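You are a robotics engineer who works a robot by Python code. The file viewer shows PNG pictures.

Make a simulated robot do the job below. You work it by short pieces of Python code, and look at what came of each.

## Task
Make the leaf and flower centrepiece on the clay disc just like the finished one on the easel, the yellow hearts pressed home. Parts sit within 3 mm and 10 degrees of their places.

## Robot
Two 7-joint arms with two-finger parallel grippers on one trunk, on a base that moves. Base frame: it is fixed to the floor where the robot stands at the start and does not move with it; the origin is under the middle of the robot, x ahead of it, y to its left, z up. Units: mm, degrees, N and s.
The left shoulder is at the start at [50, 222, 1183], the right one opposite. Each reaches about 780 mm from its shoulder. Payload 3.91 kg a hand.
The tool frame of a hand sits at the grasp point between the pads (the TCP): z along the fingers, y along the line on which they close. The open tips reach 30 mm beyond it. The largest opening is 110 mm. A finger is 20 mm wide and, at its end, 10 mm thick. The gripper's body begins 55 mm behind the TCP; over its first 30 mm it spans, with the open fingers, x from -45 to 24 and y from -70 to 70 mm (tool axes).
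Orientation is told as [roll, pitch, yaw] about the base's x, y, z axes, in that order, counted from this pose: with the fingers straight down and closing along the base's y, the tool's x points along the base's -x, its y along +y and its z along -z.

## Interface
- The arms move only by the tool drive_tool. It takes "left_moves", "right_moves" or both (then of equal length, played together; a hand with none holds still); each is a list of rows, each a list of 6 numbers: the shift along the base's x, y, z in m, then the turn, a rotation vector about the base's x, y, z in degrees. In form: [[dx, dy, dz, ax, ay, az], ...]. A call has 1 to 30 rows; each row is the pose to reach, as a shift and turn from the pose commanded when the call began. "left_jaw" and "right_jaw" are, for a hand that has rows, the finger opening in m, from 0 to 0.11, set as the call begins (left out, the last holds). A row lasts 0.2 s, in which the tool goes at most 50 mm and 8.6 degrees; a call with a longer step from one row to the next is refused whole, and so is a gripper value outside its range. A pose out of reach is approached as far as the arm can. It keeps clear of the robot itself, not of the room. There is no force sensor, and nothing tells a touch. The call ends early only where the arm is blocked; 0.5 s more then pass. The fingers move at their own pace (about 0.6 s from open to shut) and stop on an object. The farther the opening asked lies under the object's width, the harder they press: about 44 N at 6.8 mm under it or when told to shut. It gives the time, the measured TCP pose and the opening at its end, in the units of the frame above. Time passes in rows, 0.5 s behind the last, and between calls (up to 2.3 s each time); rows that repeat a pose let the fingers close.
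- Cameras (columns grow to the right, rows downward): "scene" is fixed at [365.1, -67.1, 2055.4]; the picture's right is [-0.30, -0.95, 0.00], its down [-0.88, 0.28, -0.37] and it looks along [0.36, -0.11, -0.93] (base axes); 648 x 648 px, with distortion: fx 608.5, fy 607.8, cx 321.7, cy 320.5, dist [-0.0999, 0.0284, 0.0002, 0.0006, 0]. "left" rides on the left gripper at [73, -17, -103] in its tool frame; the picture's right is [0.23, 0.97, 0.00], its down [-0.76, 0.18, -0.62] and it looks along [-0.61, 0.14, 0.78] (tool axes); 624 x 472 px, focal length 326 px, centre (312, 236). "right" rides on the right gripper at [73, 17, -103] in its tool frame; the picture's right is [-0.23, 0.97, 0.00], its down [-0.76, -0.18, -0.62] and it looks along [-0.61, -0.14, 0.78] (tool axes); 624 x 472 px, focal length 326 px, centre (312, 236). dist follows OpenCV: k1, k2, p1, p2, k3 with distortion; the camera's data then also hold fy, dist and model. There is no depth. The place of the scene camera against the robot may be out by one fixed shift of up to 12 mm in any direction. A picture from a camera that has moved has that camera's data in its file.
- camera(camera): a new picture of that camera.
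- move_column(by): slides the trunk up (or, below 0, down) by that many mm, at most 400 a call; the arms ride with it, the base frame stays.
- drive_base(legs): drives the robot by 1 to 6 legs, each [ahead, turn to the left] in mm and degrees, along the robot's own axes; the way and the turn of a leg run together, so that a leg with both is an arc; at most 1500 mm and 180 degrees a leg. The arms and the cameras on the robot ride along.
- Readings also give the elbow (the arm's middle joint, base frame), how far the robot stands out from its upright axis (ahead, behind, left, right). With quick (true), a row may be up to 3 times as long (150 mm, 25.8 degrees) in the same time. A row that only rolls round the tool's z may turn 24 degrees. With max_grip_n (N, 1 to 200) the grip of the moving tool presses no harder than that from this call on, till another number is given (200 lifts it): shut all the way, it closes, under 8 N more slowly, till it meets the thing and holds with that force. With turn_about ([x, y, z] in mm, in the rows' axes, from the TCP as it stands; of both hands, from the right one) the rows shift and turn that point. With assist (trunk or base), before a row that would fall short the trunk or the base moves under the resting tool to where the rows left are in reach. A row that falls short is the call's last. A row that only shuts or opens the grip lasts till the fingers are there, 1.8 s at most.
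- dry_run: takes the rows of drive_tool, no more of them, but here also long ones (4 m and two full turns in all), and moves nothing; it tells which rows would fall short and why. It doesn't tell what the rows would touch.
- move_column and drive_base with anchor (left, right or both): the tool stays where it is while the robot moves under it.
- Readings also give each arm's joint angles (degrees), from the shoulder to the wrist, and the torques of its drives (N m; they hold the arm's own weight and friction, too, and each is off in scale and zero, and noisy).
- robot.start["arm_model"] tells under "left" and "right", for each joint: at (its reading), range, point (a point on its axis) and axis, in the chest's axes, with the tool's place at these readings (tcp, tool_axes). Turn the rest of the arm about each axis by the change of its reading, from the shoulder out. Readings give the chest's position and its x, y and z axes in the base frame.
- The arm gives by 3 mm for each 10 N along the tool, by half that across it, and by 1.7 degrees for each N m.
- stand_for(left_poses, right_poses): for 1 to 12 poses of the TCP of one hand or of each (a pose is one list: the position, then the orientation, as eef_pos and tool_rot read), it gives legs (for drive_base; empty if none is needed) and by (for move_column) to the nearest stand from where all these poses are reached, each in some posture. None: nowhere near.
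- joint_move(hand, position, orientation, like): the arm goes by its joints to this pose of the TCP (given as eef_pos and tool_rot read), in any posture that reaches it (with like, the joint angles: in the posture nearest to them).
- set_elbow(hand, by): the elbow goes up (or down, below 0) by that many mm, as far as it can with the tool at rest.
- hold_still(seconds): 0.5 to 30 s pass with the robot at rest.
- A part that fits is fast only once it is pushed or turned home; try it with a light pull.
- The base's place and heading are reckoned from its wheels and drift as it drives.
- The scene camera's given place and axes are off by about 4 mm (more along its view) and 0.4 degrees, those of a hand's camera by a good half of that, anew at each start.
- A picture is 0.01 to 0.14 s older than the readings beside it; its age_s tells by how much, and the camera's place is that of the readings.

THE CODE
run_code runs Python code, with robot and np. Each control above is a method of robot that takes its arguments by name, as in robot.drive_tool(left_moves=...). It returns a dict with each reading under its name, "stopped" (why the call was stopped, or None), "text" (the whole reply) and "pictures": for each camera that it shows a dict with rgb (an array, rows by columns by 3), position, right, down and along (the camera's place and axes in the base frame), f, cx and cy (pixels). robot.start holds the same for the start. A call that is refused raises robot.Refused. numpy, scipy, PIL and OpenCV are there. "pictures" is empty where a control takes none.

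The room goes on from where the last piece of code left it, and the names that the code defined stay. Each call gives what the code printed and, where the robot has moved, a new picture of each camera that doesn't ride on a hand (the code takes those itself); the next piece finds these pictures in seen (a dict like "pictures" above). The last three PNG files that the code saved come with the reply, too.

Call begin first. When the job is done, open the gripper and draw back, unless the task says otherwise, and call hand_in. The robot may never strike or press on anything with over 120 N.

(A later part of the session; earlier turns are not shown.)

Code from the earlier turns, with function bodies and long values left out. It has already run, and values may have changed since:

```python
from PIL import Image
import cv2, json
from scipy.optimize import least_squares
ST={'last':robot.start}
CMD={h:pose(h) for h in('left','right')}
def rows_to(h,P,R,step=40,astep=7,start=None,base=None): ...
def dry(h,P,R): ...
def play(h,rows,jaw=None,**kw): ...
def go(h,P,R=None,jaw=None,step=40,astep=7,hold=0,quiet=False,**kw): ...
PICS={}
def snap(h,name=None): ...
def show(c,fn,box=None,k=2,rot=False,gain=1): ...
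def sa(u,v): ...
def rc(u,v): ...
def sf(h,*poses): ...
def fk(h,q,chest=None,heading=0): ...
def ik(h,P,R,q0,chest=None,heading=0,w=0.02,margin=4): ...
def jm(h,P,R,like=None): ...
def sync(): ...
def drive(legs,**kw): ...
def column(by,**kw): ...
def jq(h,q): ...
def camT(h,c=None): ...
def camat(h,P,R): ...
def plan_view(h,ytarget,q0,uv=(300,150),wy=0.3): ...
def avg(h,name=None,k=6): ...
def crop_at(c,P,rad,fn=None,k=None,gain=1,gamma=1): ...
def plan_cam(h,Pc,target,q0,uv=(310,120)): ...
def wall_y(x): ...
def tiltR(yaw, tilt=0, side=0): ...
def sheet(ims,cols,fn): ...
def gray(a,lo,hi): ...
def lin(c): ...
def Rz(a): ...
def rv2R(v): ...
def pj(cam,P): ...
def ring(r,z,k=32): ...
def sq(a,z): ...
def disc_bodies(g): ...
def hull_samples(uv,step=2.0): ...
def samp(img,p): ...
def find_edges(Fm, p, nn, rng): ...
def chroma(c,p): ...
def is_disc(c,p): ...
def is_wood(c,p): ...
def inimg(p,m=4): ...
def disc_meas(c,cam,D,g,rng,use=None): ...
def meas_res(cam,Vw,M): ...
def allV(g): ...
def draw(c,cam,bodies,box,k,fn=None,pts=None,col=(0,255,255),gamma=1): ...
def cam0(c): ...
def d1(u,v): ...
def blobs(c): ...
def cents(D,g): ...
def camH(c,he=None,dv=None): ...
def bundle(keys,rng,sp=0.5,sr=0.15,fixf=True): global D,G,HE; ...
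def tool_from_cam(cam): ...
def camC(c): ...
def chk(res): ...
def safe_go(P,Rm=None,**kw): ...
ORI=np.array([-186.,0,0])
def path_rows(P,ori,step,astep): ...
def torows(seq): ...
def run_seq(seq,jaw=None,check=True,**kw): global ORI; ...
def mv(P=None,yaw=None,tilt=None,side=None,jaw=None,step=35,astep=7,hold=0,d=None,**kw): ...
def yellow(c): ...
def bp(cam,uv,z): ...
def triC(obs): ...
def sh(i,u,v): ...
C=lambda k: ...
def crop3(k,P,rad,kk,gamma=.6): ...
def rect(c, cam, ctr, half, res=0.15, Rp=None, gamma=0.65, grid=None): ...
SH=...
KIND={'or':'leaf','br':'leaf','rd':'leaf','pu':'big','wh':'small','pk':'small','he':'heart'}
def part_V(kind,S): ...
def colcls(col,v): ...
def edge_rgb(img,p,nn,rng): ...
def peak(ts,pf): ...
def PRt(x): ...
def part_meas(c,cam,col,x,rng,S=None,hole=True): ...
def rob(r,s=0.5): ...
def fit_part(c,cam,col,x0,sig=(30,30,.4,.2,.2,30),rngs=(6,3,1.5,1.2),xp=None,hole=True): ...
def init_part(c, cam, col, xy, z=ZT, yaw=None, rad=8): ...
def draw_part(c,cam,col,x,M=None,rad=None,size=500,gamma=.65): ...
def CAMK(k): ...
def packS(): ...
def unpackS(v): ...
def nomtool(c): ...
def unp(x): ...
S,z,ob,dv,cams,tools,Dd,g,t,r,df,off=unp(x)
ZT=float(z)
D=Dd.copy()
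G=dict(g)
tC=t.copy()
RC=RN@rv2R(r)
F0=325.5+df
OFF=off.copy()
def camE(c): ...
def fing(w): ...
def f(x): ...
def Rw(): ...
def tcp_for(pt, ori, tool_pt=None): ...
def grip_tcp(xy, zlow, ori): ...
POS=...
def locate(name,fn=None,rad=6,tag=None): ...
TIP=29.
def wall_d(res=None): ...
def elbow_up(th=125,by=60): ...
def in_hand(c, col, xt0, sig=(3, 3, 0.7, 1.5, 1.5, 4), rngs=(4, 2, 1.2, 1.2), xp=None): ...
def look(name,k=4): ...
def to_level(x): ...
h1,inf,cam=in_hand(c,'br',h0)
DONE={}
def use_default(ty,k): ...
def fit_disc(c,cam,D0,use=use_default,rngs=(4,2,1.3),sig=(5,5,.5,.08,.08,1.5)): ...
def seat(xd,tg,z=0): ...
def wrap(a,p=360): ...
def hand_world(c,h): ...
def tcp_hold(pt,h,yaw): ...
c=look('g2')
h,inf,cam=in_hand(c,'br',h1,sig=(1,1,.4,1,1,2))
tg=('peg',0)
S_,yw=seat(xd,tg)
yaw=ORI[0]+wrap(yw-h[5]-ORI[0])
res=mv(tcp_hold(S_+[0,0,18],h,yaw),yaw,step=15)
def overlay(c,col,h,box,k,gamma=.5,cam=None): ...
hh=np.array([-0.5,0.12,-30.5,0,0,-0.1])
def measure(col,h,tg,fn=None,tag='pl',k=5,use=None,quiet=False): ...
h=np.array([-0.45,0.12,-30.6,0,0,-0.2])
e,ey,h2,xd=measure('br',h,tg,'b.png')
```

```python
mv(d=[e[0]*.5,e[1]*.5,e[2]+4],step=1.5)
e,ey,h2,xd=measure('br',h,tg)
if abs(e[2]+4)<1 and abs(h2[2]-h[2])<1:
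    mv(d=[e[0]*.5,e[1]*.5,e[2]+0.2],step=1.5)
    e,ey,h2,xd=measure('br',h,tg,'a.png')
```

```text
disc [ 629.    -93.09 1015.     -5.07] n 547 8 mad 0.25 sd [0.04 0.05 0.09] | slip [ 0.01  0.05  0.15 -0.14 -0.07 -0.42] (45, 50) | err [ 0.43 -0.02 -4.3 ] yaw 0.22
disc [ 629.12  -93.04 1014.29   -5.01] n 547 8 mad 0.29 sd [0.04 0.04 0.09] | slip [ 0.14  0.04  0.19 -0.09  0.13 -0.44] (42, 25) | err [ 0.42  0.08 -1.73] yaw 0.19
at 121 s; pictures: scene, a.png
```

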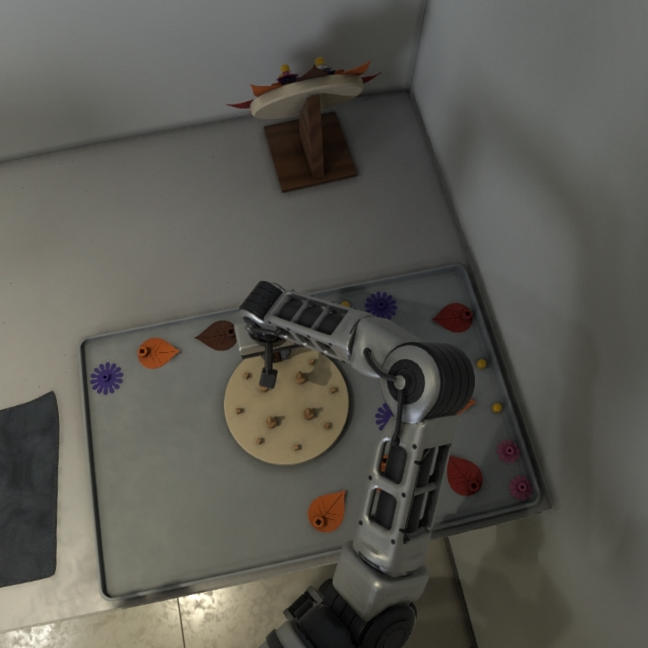

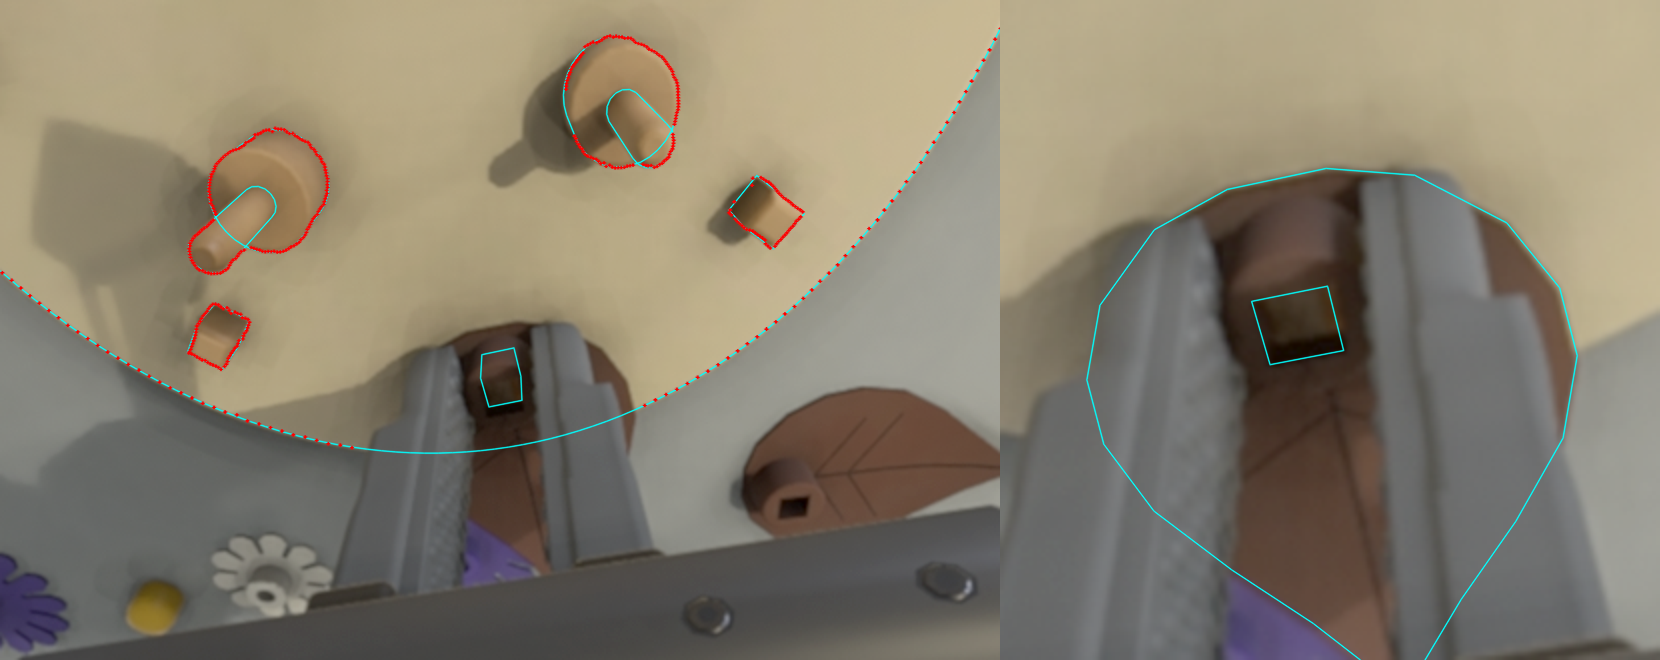

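```python
res=mv(d=[0,0,0.8],jaw=28,hold=2)
c=look('r0');h3,inf,cam=in_hand(c,'br',h,sig=(1,1,1,.5,.5,2));print(h3-h,inf['n'])
DONE[tg]=['brB']
res=mv(d=[0,0,20],step=8);res=mv(d=[0,0,35],step=20,jaw=70)
def inspect(col,tg,z=0,fn=None,tag='in'):
    c=look(tag);cam=camE(c);xd,di=fit_disc(c,cam,D);S_,yw=seat(xd,tg,z)
    x0=np.r_[S_,0,0,yw]
    if KIND[col] in('big','small'): x0=init_part(c,cam,col,S_[:2],z=S_[2],rad=1)
    x,inf=fit_part(c,cam,col,x0,sig=(3,3,3,2,2,10),rngs=(3,1.5,1.2),hole=False)
    print('disc',xd[[0,1,2,5]],di['n'],'| part off seat',x[:3]-S_,'tilt',x[3:5],'yaw %.1f'%wrap(x[5]-yw),inf['n'],'%.2f'%inf['mad'])
    if fn:
        i0=show(c,None,(62,0,562,330),2,gain=1.2);i1=draw_part(c,cam,col,x,inf['M'],size=660)
        S2=Image.new('RGB',(1660,660));S2.paste(i0,(0,0));S2.paste(i1,(1000,0));S2.save(fn)
    return x,xd
x,xd=inspect('br',tg,0,'a.png')
```

```text
[-1.1   0.36  1.38 -0.25  0.23 -0.99] (49, 32)
disc [ 628.2   -93.36 1015.32   -5.11] 389 | part off seat [0.39 0.02 0.67] tilt [-0.95 -0.7 ] yaw -0.9 (109, 0) 0.14
at 124 s; pictures: scene, a.png
```

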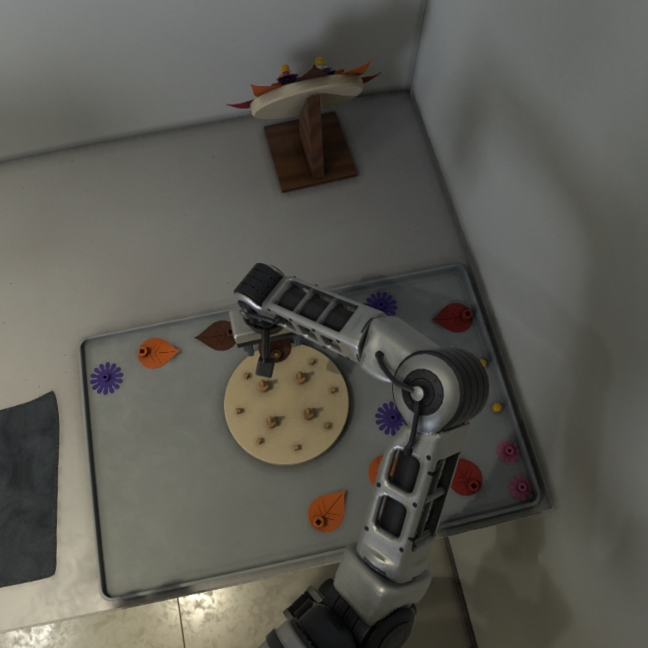

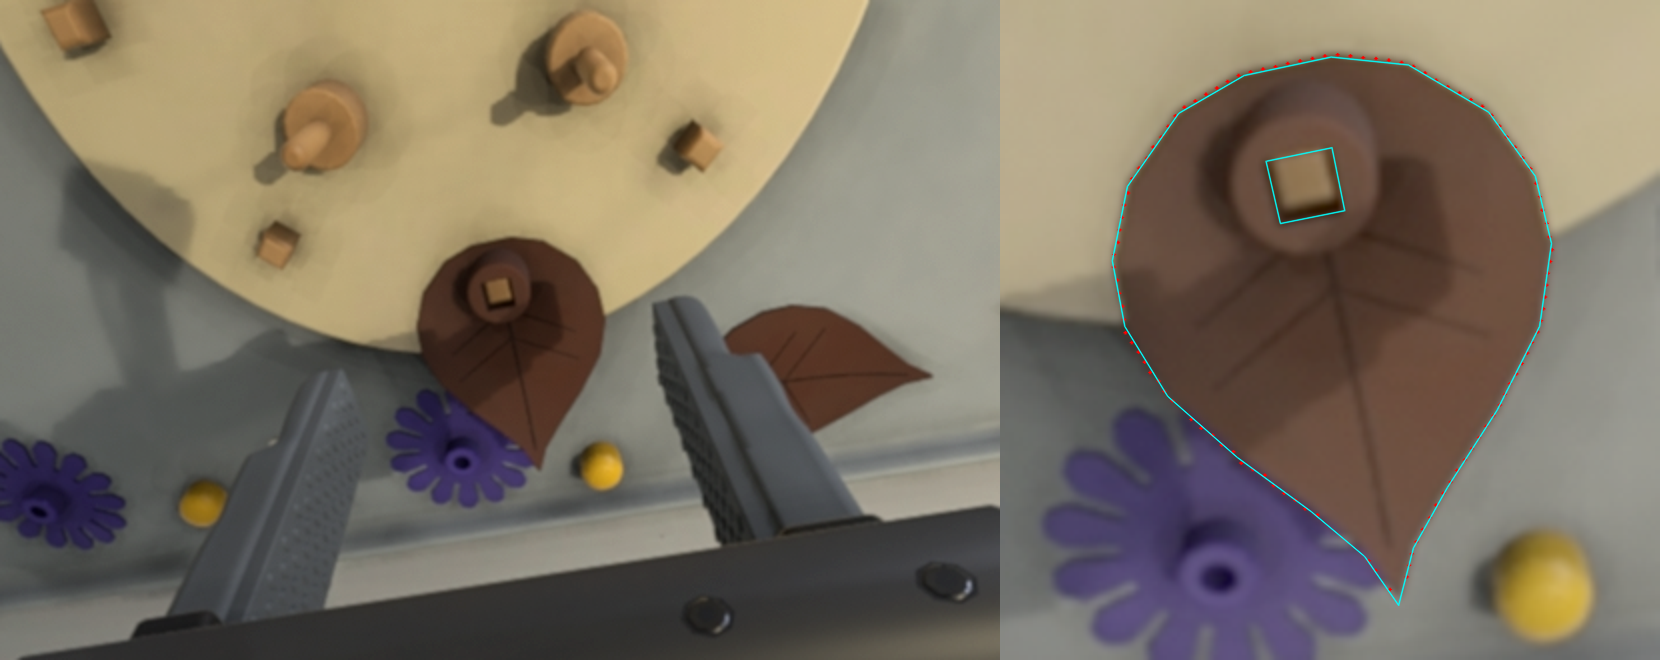

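```python
ZS={'leaf':1.0};SAFE=1085   # fingertip travel height
def tipz(): return (CMD['right'][0]+OFF+Rw()@[0,0,TIP])[2]
def rise(z=SAFE):
    if tipz()<z-1: mv(d=[0,0,z-tipz()],step=25)
def travel(P,ori,seg=130,**kw):
    # in pieces, watching the elbow
    P=np.array(P,float);p0=CMD['right'][0].copy();o0=ORI.copy();ori=np.array(ori,float)
    k=max(1,int(np.ceil(max(np.linalg.norm(P-p0)/seg,abs(ori[0]-o0[0])/100))))
    for i in range(1,k+1):
        if P[1]<p0[1]+20: elbow_up()
        res=mv(p0+(P-p0)*i/k,*(o0+(ori-o0)*i/k),**kw);kw.pop('jaw',None)
    elbow_up(110)
    return res
JAW={'leaf':28,'big':24,'small':24,'heart':25}
def hover(name,yaw,tilt=0,fn='a.png',hz=30,jaw=64):
    p=POS[name];ori=[yaw,tilt,0];rise()
    res=travel(grip_tcp(np.array(p[:2]),SAFE,ori),ori,jaw=jaw)
    res=mv(grip_tcp(np.array(p[:2]),ZT+hz,ori),step=25);print(chk(res))
    x,inf,im=locate(name)
    if fn:
        S2=Image.new('RGB',(1260,500));S2.paste(show(PICS['loc'],None,(62,0,562,330),1.5,gain=1.2),(0,0));S2.paste(im,(760,0));S2.save(fn)
    if inf['mad']>0.4 or sum(inf['n'])<35 or abs(x[2]-ZT)>1.5: raise RuntimeError('bad locate')
    return x
def grab(name,x,force=20,fn='b.png',zlow=2.4,side=None,jaw=None):
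    col=name[:2];kind=KIND[col];ori=ORI.copy();z0=(x[2]+ZT)/2
    mv(grip_tcp(x,z0+19,ori),jaw=jaw or JAW[kind],step=15,hold=2)
    mv(grip_tcp(x,z0+zlow,ori),step=6)
    hp=to_level(x);c=look('g0');h0,inf,cam=in_hand(c,col,hp,sig=(3,3,.3,.15,.15,.5));i0=draw_part(c,cam,col,h0,inf['M'],size=500)
    print('pre',h0,inf['n'],'%.2f'%inf['mad'],'vs plan',h0-hp)
    if np.linalg.norm((h0-hp)[:2])>2.5: i0.save(fn);raise RuntimeError('part not where expected')
    if abs(h0[1])>0.5: 
        mv(d=Rz(ORI[0])@[0,h0[1],0]);h0[1]=0
    res=mv(jaw=0,hold=4,max_grip_n=force);w=res['right_grip_width']
    hq=h0.copy();hq[1]=0.1
    c=look('g1');h1,inf,cam=in_hand(c,col,hq,sig=(1,.2,.1,.1,.1,.8));i1=draw_part(c,cam,col,h1,inf['M'],size=500)
    print('w',w,'held',h1,inf['n'],'%.2f'%inf['mad'])
    if not(2*SH[kind]['Rh']-4<w<2*SH[kind]['Rh']+1): sheet([i0,i1],2,fn);raise RuntimeError('grip width')
    mv(d=[0,0,5],step=2.5)
    if side is not None: mv(d=np.r_[side,0],step=6)
    mv(d=[0,0,25],step=10);rise(SAFE+2)
    c=look('g2');h2,inf,cam=in_hand(c,col,h1,sig=(1,1,.3,.5,.5,1));print('lifted, change',h2-h1,inf['n'],'w',ST['last']['right_grip_width'])
    sheet([i0,i1,overlay(c,col,h1,(240,120,400,280),500/160,gamma=.6)],3,fn)
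    return h1
def align(col,h,tg,zh,yawfix=True,tol=.3,use=None,fn=None,it=5):
    for i in range(it):
        e,ey,h2,xd=measure(col,h,tg,use=use,fn=fn)
        if not yawfix: ey=0
        if np.linalg.norm(e[:2])>6 or abs(ey)>8: raise RuntimeError('large error')
        if np.linalg.norm(e[:2])<tol and abs(ey)<.6 and abs(e[2]+zh)<1: return e,h2,xd
        g=1 if i==0 else .8
        mv(d=[e[0]*g,e[1]*g,e[2]+zh],yaw=ORI[0]+ey,step=3,hold=1)
    e,ey,h2,xd=measure(col,h,tg,use=use,fn=fn)
    if np.linalg.norm(e[:2])>.6: raise RuntimeError('no convergence')
    return e,h2,xd
def put_leaf(name,h,k,yaw_hint,fn='c.png'):
    global D
    col=name[:2];tg=('peg',k);S_,yw=seat(np.r_[D[:3],0,0,D[3]],tg);yaw=yaw_hint+wrap(yw-h[5]-yaw_hint)
    P=tcp_hold(S_+[0,0,68],h,yaw);res=travel(P,[yaw,ORI[1],0])
    res=mv(tcp_hold(S_+[0,0,19],h,yaw),step=15);print(chk(res))
    e,h2,xd=align(col,h,tg,14.5,fn=fn)
    mv(d=[e[0]*.5,e[1]*.5,e[2]+7.5],step=1.5)
    e,ey,h3,xd=measure(col,h,tg,fn=fn)
    if abs(e[2]+7.5)>1.2 or abs(h3[2]-h2[2])>1.2: raise RuntimeError('not sliding on')
    mv(d=[0,0,e[2]+1.5],step=1.5)
    e,ey,h3,xd=measure(col,h,tg,fn=fn)
    if e[2]<-3: raise RuntimeError('not down')
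    mv(jaw=27,hold=2);DONE[tg]=[name]
    mv(d=[0,0,18],step=8);mv(d=[0,0,35],step=20);mv(jaw=70,hold=1)
    x,xd=inspect(col,tg,1.0,fn)
x=hover('orB',-194.5)
h=grab('orB',x)
```

```text
raised elbow [246.4, -324.8, 1436.2] wall 129 q [36.3, 145.8, -49.3, 140.7, -58.8, 60.7, 42.1]
elbow [277.7, -352.4, 1406.6] wall 105 q [37.1, 135.8, -59.9, 142.8, -75.9, 55.7, 52.2]
orB at [ 481.02 -223.15  997.27    0.12    0.16  165.17] (129, 50) mad 0.08
pre [ -0.6    0.15 -30.65  -0.03  -0.07 359.54] (62, 56) 0.13 vs plan [-0.6   0.15  0.41 -0.03 -0.07 -0.13]
w 16.9 held [ -0.64   0.26 -30.58  -0.04  -0.13 358.75] (59, 56) 0.35
lifted, change [-0.03  0.02  0.42 -0.09 -0.   -0.27] (57, 41) w 16.9
at 141 s; pictures: scene, a.png, b.png
```

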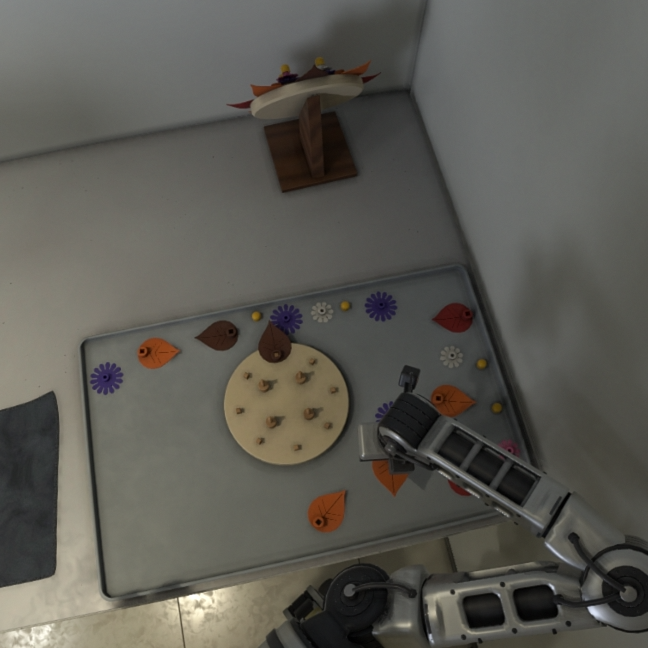

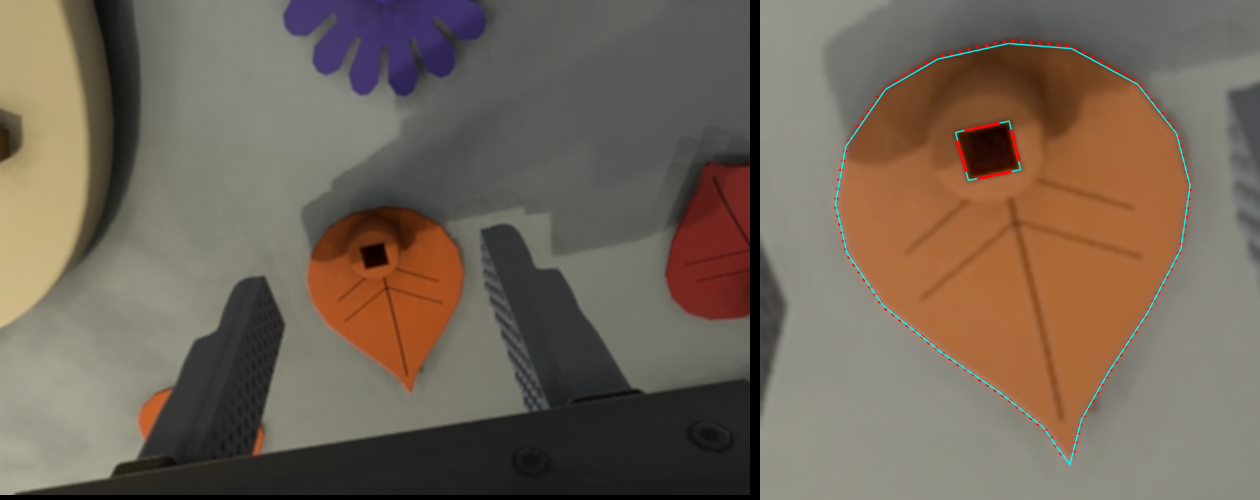

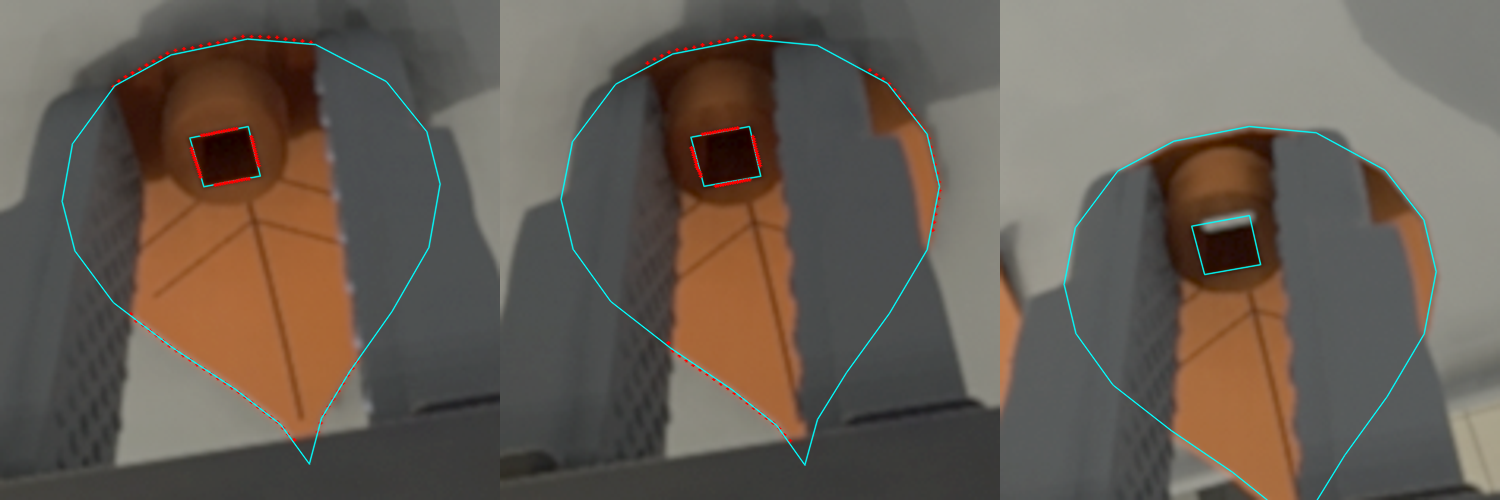

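```python
_in_hand=in_hand
def in_hand(c,col,xt0,sig=(3,3,.7,1.5,1.5,4),rngs=(4,2,1.2,1.2),xp=None):
    if sig[2]==.3 and sig[0]==3: sig=(3,3,.1)+tuple(sig[3:])
    if sig[2]==.1 and sig[0]==1: sig=(1,sig[1],.03)+tuple(sig[3:])
    return _in_hand(c,col,xt0,sig,rngs,xp)
h=np.array([-0.4,0.2,-30.98,0,0,-0.8])
put_leaf('orB',h,3,-230)
```

```text
elbow [481.5, -263.4, 1402.0] wall 216 q [-29.0, 130.5, 19.8, 126.8, -68.5, 58.2, 122.1]
disc [ 627.97  -93.96 1015.53   -5.04] n 434 9 mad 0.21 sd [0.06 0.05 0.11] | slip [-0.32  0.14  0.58 -0.04  0.05 -0.48] (63, 48) | err [ -0.6   -0.54 -18.87] yaw -0.25
disc [ 628.11  -93.72 1015.15   -5.07] n 458 8 mad 0.26 sd [0.06 0.05 0.1 ] | slip [-0.34  0.13  0.65 -0.04  0.05 -0.39] (63, 56) | err [ -0.31   0.13 -15.27] yaw 0.29
disc [ 627.5   -93.53 1015.24   -5.05] n 464 8 mad 0.22 sd [0.06 0.05 0.1 ] | slip [-0.34  0.13  0.64 -0.04  0.05 -0.41] (63, 56) | err [ -0.32   0.04 -14.04] yaw 0.25
disc [ 628.27  -93.88 1015.96   -5.08] n 447 8 mad 0.24 sd [0.06 0.05 0.1 ] | slip [-0.34  0.13  0.66 -0.04  0.05 -0.37] (63, 56) | err [  0.75  -0.26 -14.04] yaw -0.25
disc [ 628.23  -92.72 1015.38   -5.01] n 455 8 mad 0.24 sd [0.06 0.05 0.1 ] | slip [-0.35  0.13  0.65 -0.04  0.04 -0.39] (63, 55) | err [  0.19   1.16 -15.01] yaw -0.28
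disc [ 628.12  -93.37 1015.63   -5.06] n 451 8 mad 0.26 sd [0.06 0.05 0.1 ] | slip [-0.34  0.13  0.64 -0.05  0.06 -0.41] (63, 56) | err [ -0.3   -0.18 -14.03] yaw 0.28
disc [ 627.91  -93.08 1016.02   -5.  ] n 486 8 mad 0.26 sd [0.05 0.05 0.09] | slip [-0.45  0.16  0.72 -0.02 -0.   -0.43] (63, 56) | err [-0.42  0.13 -7.24] yaw 0.26
disc [ 627.79  -93.13 1015.59   -5.04] n 468 8 mad 0.23 sd [0.05 0.04 0.1 ] | slip [-0.39  0.14  0.61 -0.06 -0.04 -0.53] (62, 41) | err [-0.33 -0.   -1.99] yaw 0.30
disc [ 628.47  -93.07 1015.42   -5.02] 323 | part off seat [0.12 0.24 0.45] tilt [-0.21 -0.1 ] yaw -0.1 (117, 0) 0.11
at 153 s; pictures: scene, c.png
```

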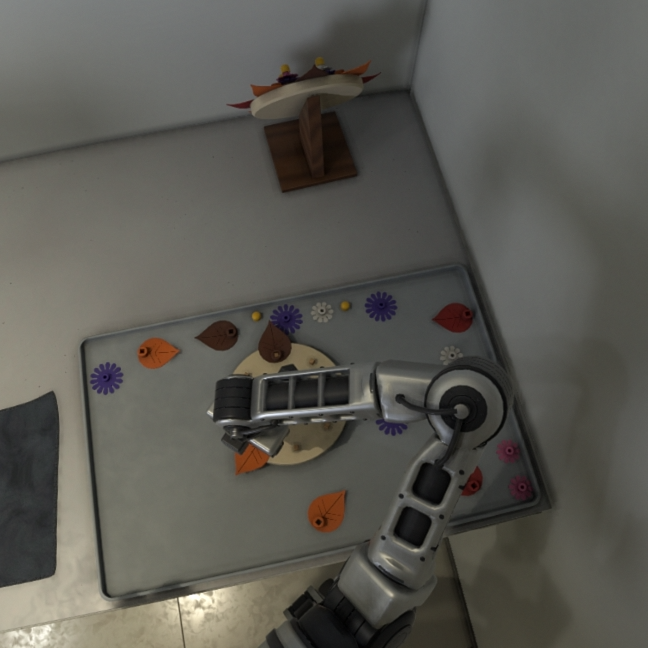

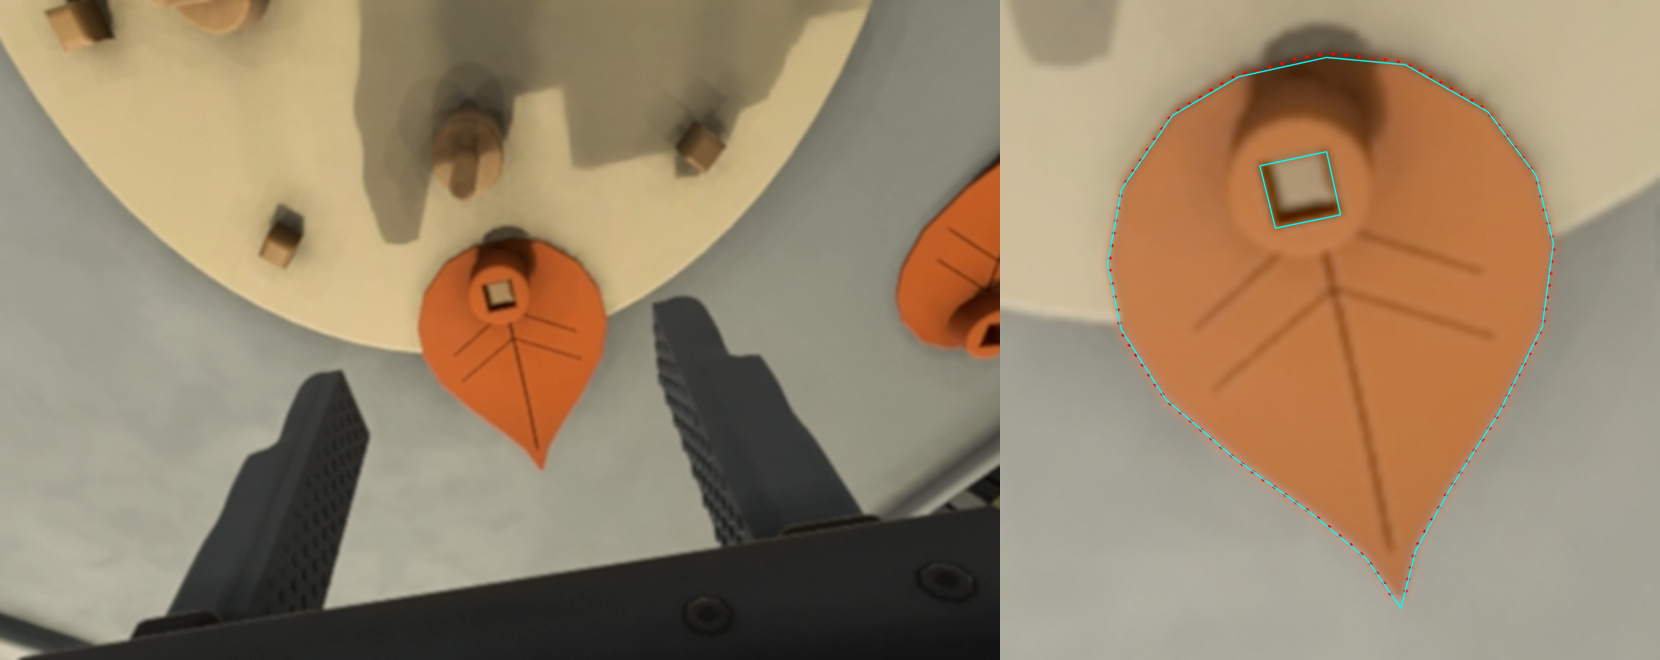

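```python
cw=cams['w0']
for uv in[(400,588),(620,536),(880,492),(1180,432)]: 
    p=bp(cw,(uv[0]/2,uv[1]/2),994);print(p,wall_y(p[0]))
for uv in[(400,570),(620,526),(880,476)]: print('rim',bp(cw,(uv[0]/2,uv[1]/2),1003))
for nm,uv,z_ in[('rdA',(799,463),1010),('rdB',(254,450),1010),('heC',(636,483),1004),('heD',(505,509),1004),('pkA',(393,531),1005)]: print(nm,bp(cw,(uv[0]/2,uv[1]/2),z_))
show(PICS['w0'],'w.png',(150,200,500,320),4,gain=1.3)
def align(col,h,tg,zh,yawfix=True,tol=.35,use=None,fn=None,it=5):
    for i in range(it+1):
        e,ey,h2,xd=measure(col,h,tg,use=use,fn=fn)
        if not yawfix or abs(ey)<.7: ey=0
        if np.linalg.norm(e[:2])>6 or abs(ey)>8: raise RuntimeError('large error')
        if np.linalg.norm(e[:2])<(tol if i<3 else .55) and ey==0 and abs(e[2]+zh)<1.3: return e,h2,xd
        if i==it: raise RuntimeError('no convergence')
        g=1 if i==0 else .6
        mv(d=[e[0]*g,e[1]*g,e[2]+zh if abs(e[2]+zh)>1 else 0],yaw=ORI[0]+ey,step=3,hold=1)
x=hover('orC',-113,fn=None)
h=grab('orC',x)
put_leaf('orC',h,5,-140)
```

```text
[ 399.04 -490.89  994.  ] -470.2581485874032
[ 564.1  -493.97  994.  ] -487.75422483289805
[ 730.49 -511.48  994.  ] -505.3917402205165
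[ 899.75 -521.99  994.  ] -523.3335852024882
rim [ 416.42 -466.92 1003.  ]
rim [ 570.   -477.41 1003.  ]
rim [ 729.86 -489.91 1003.  ]
rdA [ 685.53 -458.31 1010.  ]
rdB [ 396.86 -347.8  1010.  ]
heC [ 591.14 -446.38 1004.  ]
heD [ 507.9  -439.47 1004.  ]
pkA [ 433.06 -432.27 1005.  ]
raised elbow [394.4, -360.4, 1357.6] wall 109 q [13.9, 114.6, -12.0, 128.5, -69.1, 78.0, 66.4]
raised elbow [315.2, -339.6, 1426.0] wall 122 q [25.1, 134.5, -41.7, 123.5, -58.4, 63.5, -3.0]
raised elbow [305.8, -318.9, 1446.7] wall 141 q [21.8, 141.4, -58.1, 110.6, -47.3, 58.0, -70.4]
elbow [324.1, -338.8, 1417.2] wall 124 q [21.8, 133.9, -62.7, 111.9, -55.4, 50.9, -65.1]
orC at [ 553.27 -346.93  997.09   -0.07    0.   -113.42] (129, 50) mad 0.13
pre [  0.18   1.05 -31.1    0.     0.03  -0.34] (60, 56) 0.22 vs plan [0.18 1.05 0.05 0.   0.03 0.08]
w 16.6 held [  0.51   0.23 -31.09  -0.01  -0.05  -2.59] (52, 56) 0.44
lifted, change [-0.12  0.13  0.64 -0.11 -0.6  -0.14] (51, 41) w 16.6
elbow [398.5, -316.9, 1417.6] wall 153 q [2.5, 128.5, -20.3, 130.8, -67.0, 54.3, 7.9]
disc [ 628.78  -93.23 1015.77   -4.94] n 350 8 mad 0.25 sd [0.06 0.07 0.14] | slip [-0.8   0.15  1.58 -0.09 -0.31 -0.04] (54, 56) | err [  0.29  -0.4  -18.91] yaw 0.13
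disc [ 628.04  -93.56 1014.79   -5.02] n 357 7 mad 0.30 sd [0.06 0.07 0.14] | slip [-0.75  0.16  1.44 -0.04 -0.46 -0.02] (54, 56) | err [ -0.93  -0.02 -15.61] yaw 0.14
disc [ 628.63  -93.71 1015.48   -5.04] n 362 7 mad 0.28 sd [0.06 0.07 0.14] | slip [-0.75  0.17  1.44 -0.05 -0.45 -0.02] (54, 56) | err [  0.21  -0.54 -13.65] yaw 0.08
disc [ 628.18  -93.74 1015.42   -5.01] n 363 7 mad 0.27 sd [0.06 0.07 0.13] | slip [-0.72  0.15  1.42 -0.05 -0.47  0.  ] (54, 56) | err [ -0.1    0.25 -13.75] yaw 0.16
disc [ 628.08  -93.82 1015.69   -5.04] n 373 7 mad 0.27 sd [0.06 0.07 0.13] | slip [-0.61  0.16  1.35 -0.01 -0.54  0.04] (55, 56) | err [-0.34 -0.08 -7.31] yaw 0.13
disc [ 628.2   -93.67 1015.21   -4.99] n 394 7 mad 0.26 sd [0.05 0.06 0.12] | slip [-0.34  0.09  1.04 -0.01 -0.61  0.01] (55, 56) | err [-0.43 -0.1  -1.76] yaw 0.08
disc [ 628.14  -93.51 1015.23   -5.01] 271 | part off seat [ 0.33 -0.03  1.49] tilt [ 0.71 -1.48] yaw 0.4 (113, 0) 0.08
at 182 s; pictures: scene, w.png, b.png, c.png
```

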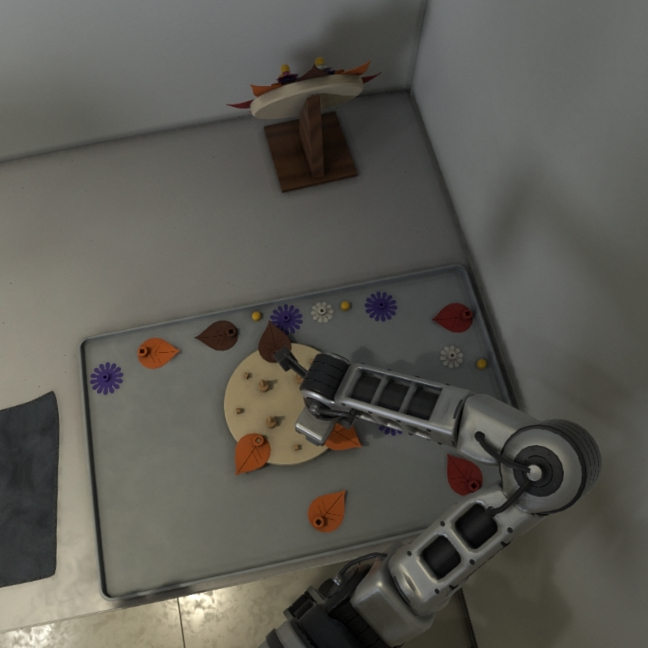

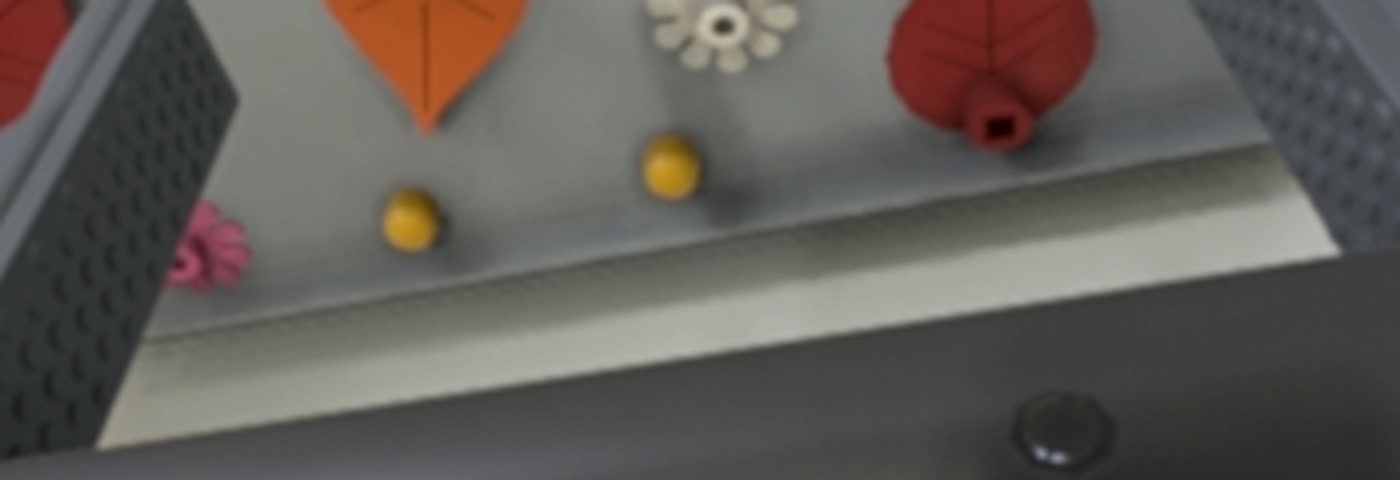

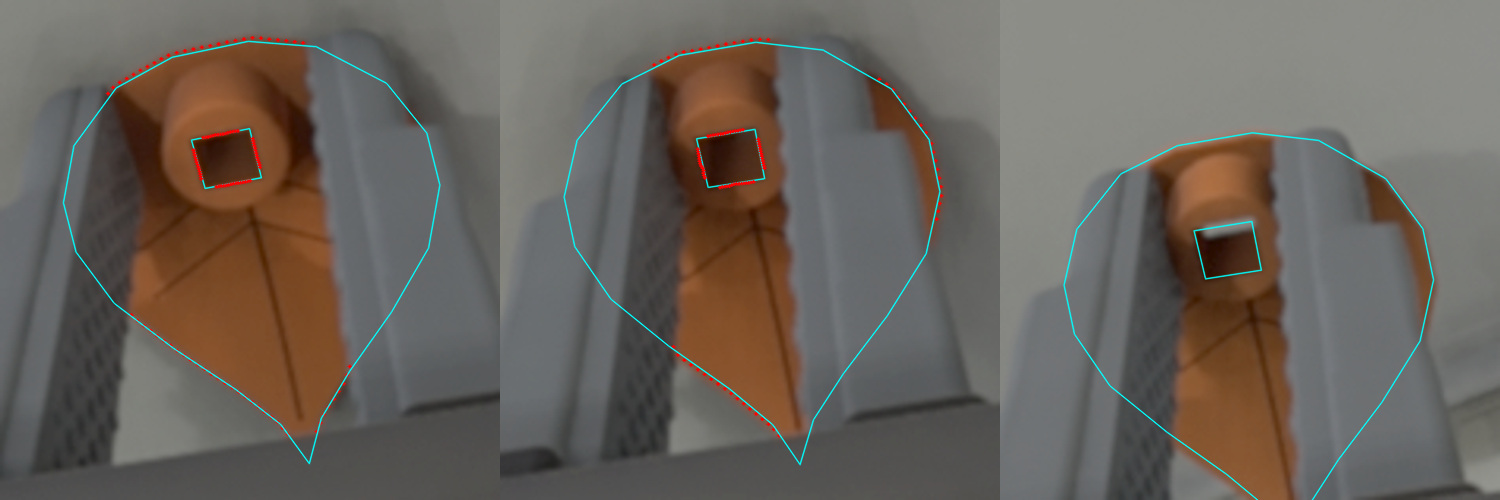

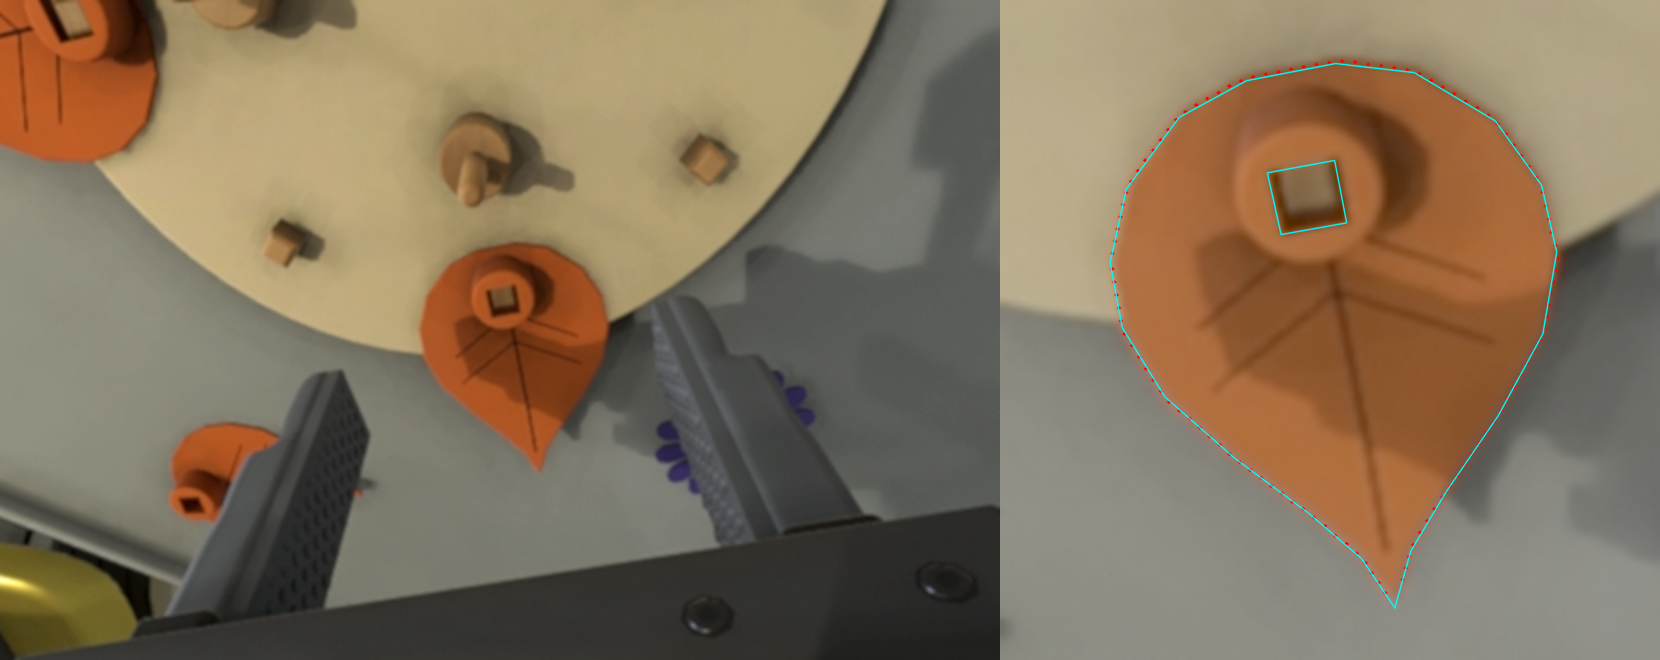

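```python
def grip_tcp(xy,zlow,ori):
    R=tiltR(*ori);tl=np.radians(abs(ori[1]));ztip=zlow+10*np.sin(tl)
    a=R[:,2];pt=np.r_[xy[:2],ztip]+np.r_[a[:2],0]*16
    return tcp_for(pt,ori)
x=hover('brA',-278.7)
h=grab('brA',x)
```

```text
elbow [557.2, -175.4, 1345.7] wall 312 q [-59.1, 141.4, 31.7, 69.7, -51.8, 67.3, 133.9]
brA at [784.91 -34.81 996.64  -0.12  -0.03  80.9 ] (129, 50) mad 0.08
pre [ -0.33   0.1  -31.37  -0.02   0.08 359.56] (61, 56) 0.08 vs plan [-0.33  0.1   0.01 -0.02  0.08 -0.05]
w 16.9 held [ -0.13   0.26 -31.37  -0.04   0.04 358.69] (48, 56) 0.27
lifted, change [ 0.1  -0.02  0.1  -0.06 -0.12  0.12] (44, 39) w 16.9
at 196 s; pictures: scene, a.png, b.png
```

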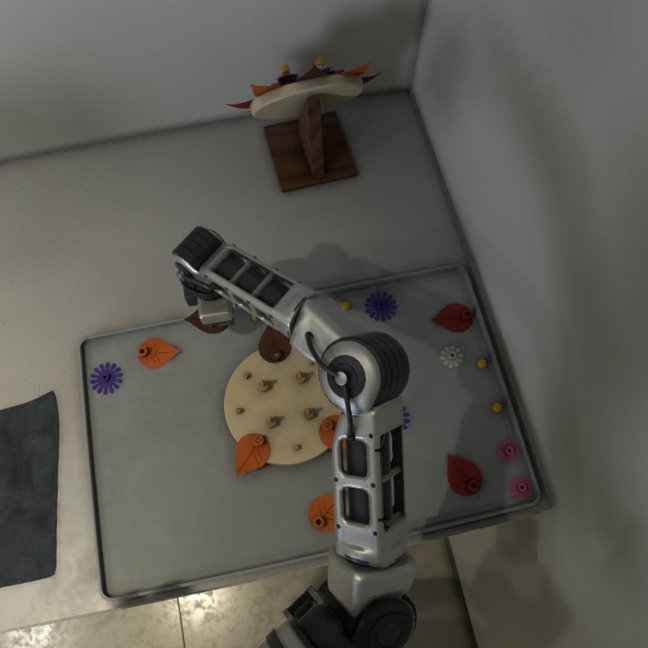

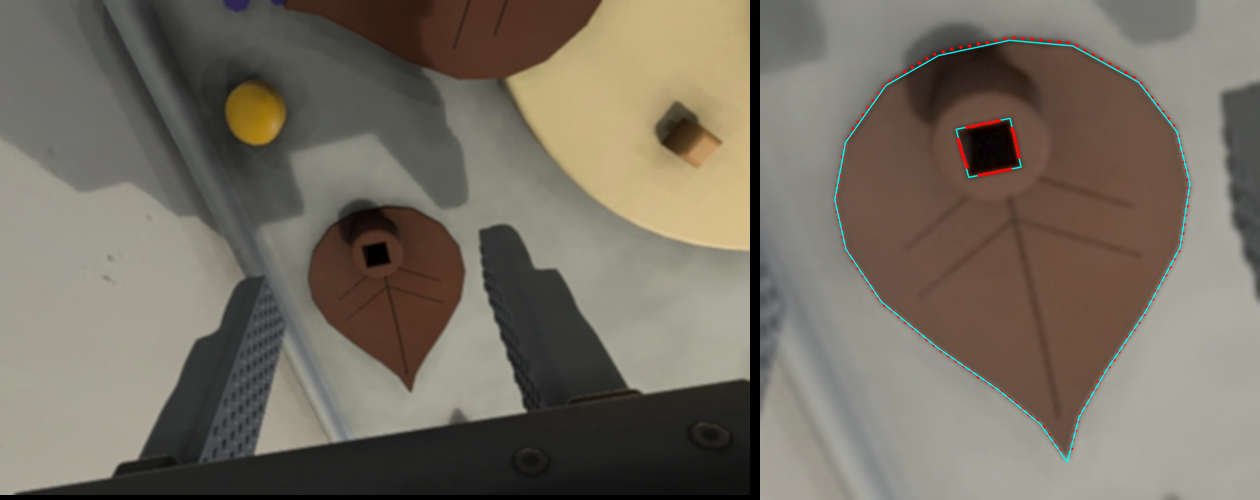

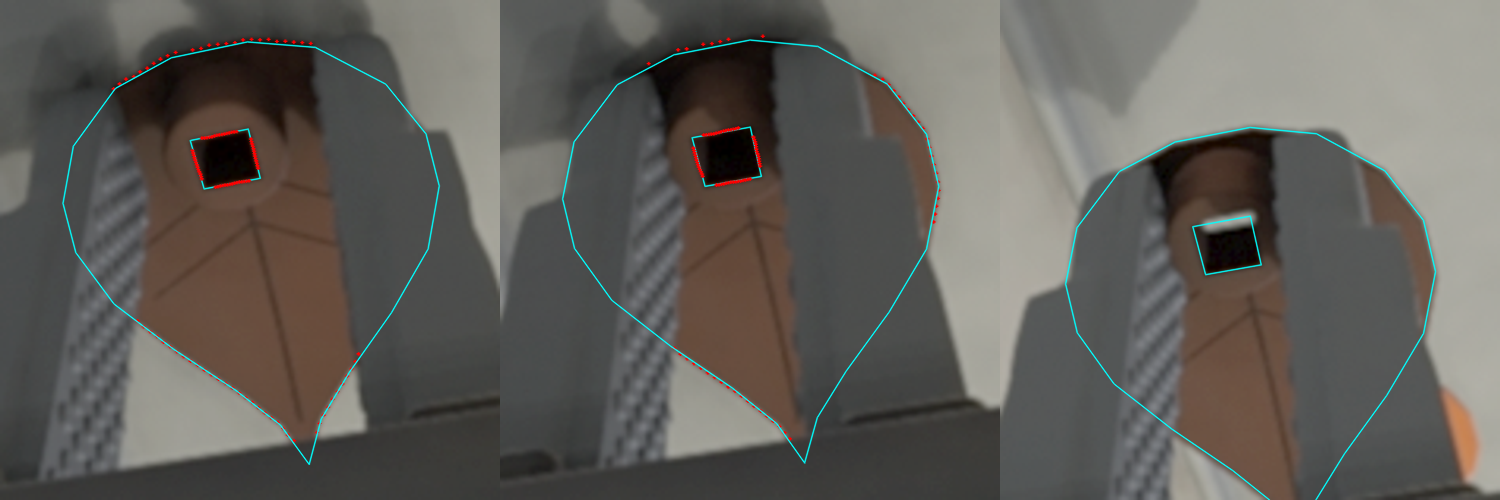

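```python
put_leaf('brA',h,4,-185)
```

```text
elbow [447.8, -357.8, 1292.0] wall 118 q [-19.7, 101.1, 20.1, 135.4, -82.6, 82.5, 77.3]
disc [ 628.52  -93.87 1016.31   -5.01] n 340 7 mad 0.29 sd [0.06 0.06 0.13] | slip [ 0.25  0.19  0.11 -0.04 -0.08 -0.09] (41, 24) | err [  0.01  -0.61 -18.13] yaw -0.01
disc [ 628.06  -93.25 1015.51   -5.05] n 349 7 mad 0.32 sd [0.06 0.06 0.13] | slip [ 0.28  0.25  0.02 -0.09 -0.09 -0.21] (37, 25) | err [ -0.63   0.49 -15.66] yaw -0.06
disc [ 628.13  -93.82 1015.28   -4.98] n 337 7 mad 0.25 sd [0.05 0.06 0.12] | slip [ 0.22  0.21  0.16 -0.05 -0.1  -0.09] (37, 29) | err [  0.15  -0.61 -14.39] yaw 0.03
disc [ 627.82  -93.66 1015.1    -5.01] n 338 6 mad 0.30 sd [0.06 0.06 0.12] | slip [ 0.27  0.21  0.04 -0.08 -0.07 -0.18] (37, 31) | err [ -0.36  -0.06 -14.63] yaw 0.00
disc [ 627.87  -93.49 1015.57   -4.99] n 356 6 mad 0.31 sd [0.05 0.05 0.11] | slip [ 0.14  0.22  0.12 -0.06 -0.2  -0.14] (40, 39) | err [-0.17  0.5  -7.4 ] yaw -0.04
disc [ 628.05  -93.26 1015.14   -5.01] n 339 6 mad 0.32 sd [0.05 0.05 0.11] | slip [ 0.21  0.12  0.12 -0.01 -0.12 -0.04] (43, 18) | err [-0.2   0.45 -1.53] yaw 0.01
disc [ 627.98  -93.49 1015.21   -5.08] 256 | part off seat [-0.19 -0.54 -0.34] tilt [0.13 0.15] yaw 0.4 (114, 0) 0.14
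at 209 s; pictures: scene, c.png
```

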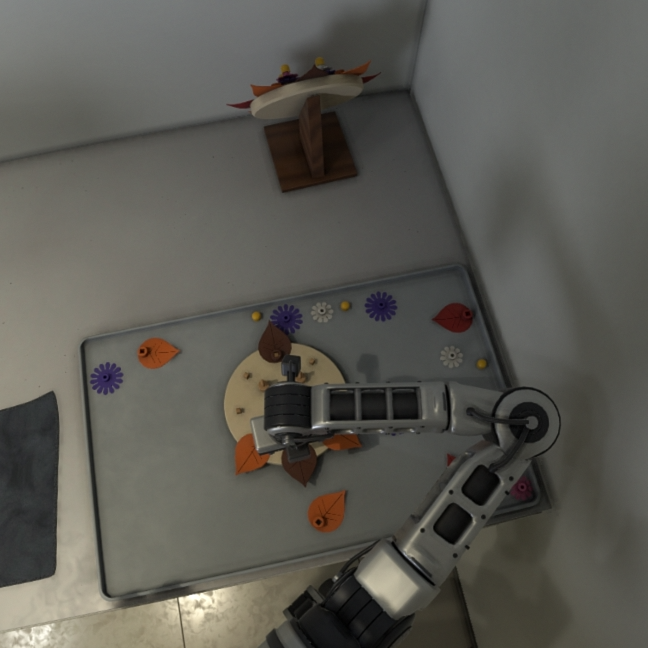

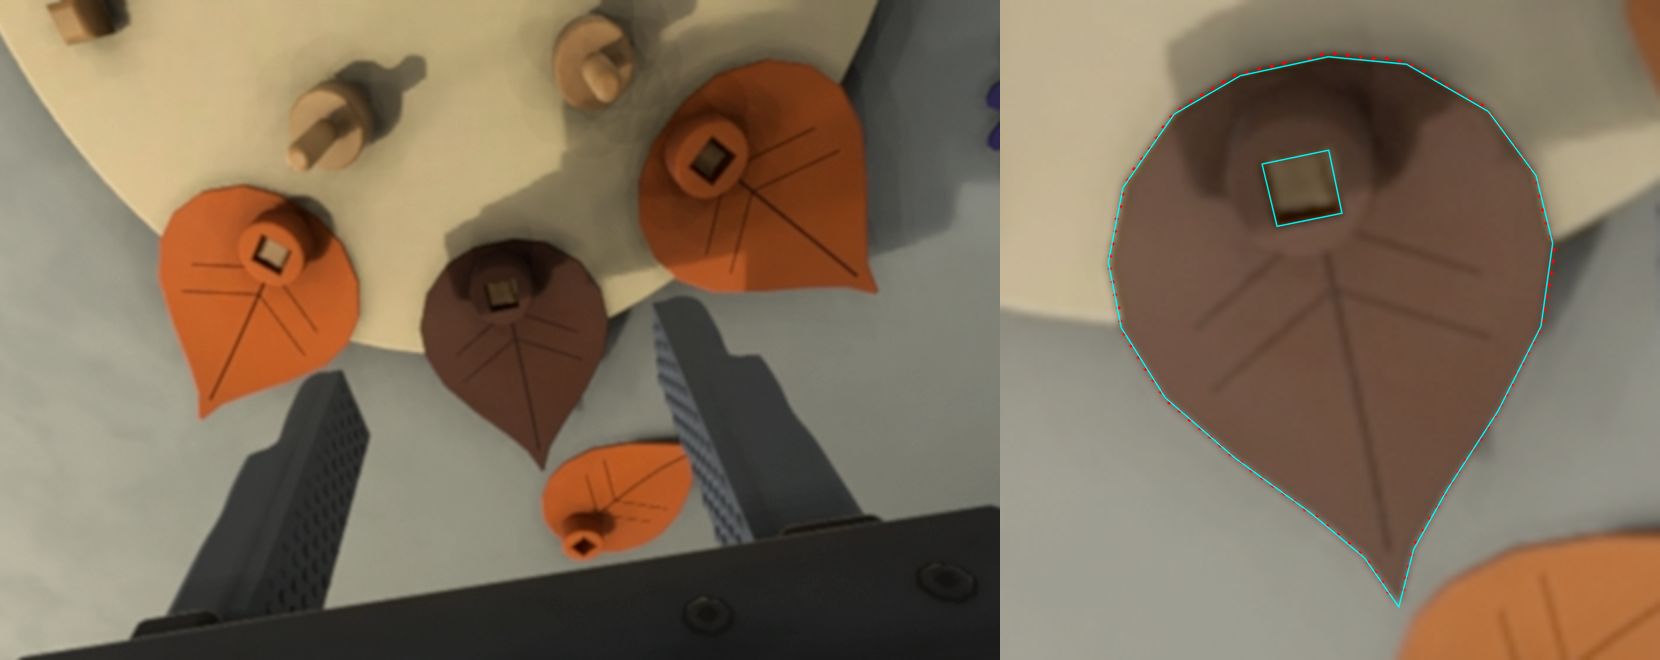

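```python
POS['rdA']=(685.5,-458.3,82.5)
rise();elbow_up(140,80)
ori=[-95,18,0]
res=travel(grip_tcp(np.array([670,-340.]),SAFE,ori),ori,jaw=64);print(chk(res))
res=travel(grip_tcp(np.array([685.5,-425.]),ZT+50,ori),ori);print(chk(res))
x,inf,im=locate('rdA');show(PICS['loc'],'a.png',gain=1.3)
print(res['text'])
```

```text
raised elbow [419.6, -334.2, 1373.5] wall 138 q [-1.1, 117.3, 5.6, 133.6, -66.8, 74.4, 70.6]
raised elbow [397.4, -342.8, 1389.1] wall 127 q [7.8, 120.9, -14.0, 119.8, -62.9, 77.3, 18.0]
raised elbow [403.3, -309.9, 1423.1] wall 161 q [-1.0, 130.2, -21.9, 105.3, -58.7, 72.8, -30.2]
elbow [411.8, -323.1, 1401.6] wall 149 q [-0.8, 125.1, -25.0, 94.1, -71.2, 73.2, -65.5]
elbow [422.8, -342.5, 1357.9] wall 130 q [-2.0, 116.2, -30.2, 78.4, -74.1, 70.2, -78.6]
rdA at [ 685.97 -458.87  996.27    0.1    -0.06   80.55] (111, 38) mad 0.08
time: 218.1
left_eef_pos: [362.9, 394.1, 1380.7]
left_tool_rot: [0.1, -0.3, 25.1]
left_grip_width: 109.9
left_joint angles: [148.7, 41.5, -102.0, 92.1, -43.9, 114.9, -123.5]
left_joint torques: [7.73, -2.82, 3.87, -2.66, 0.05, 0.19, -0.03]
left_elbow: [138.1, 517.1, 1436.2]
right_eef_pos: [685.8, -420.4, 1078.0]
right_tool_rot: [-0.3, -17.8, -94.9]
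right_grip_width: 63.9
right_joint angles: [-2.0, 116.2, -30.2, 78.4, -74.1, 70.2, -78.6]
right_joint torques: [3.78, 12.16, 3.65, -3.07, -0.33, -0.03, 0.09]
right_elbow: [422.8, -342.5, 1357.9]
right joints allow a turn about the tool's z of: [280.0, -90.0]
trunk travel left (down, up): [-479.0, 4.0]
robot x, y, heading: [152.9, 75.5, 24.9]
stands out: [376.0, 293.0, 473.0, 711.0]
chest position: [148.5, 74.0, 1237.1]
chest axes: [[0.9067, 0.4218, 0.0], [-0.4218, 0.9067, -0.0003], [-0.0001, 0.0002, 1.0]]
at 218 s; pictures: scene, a.png
```

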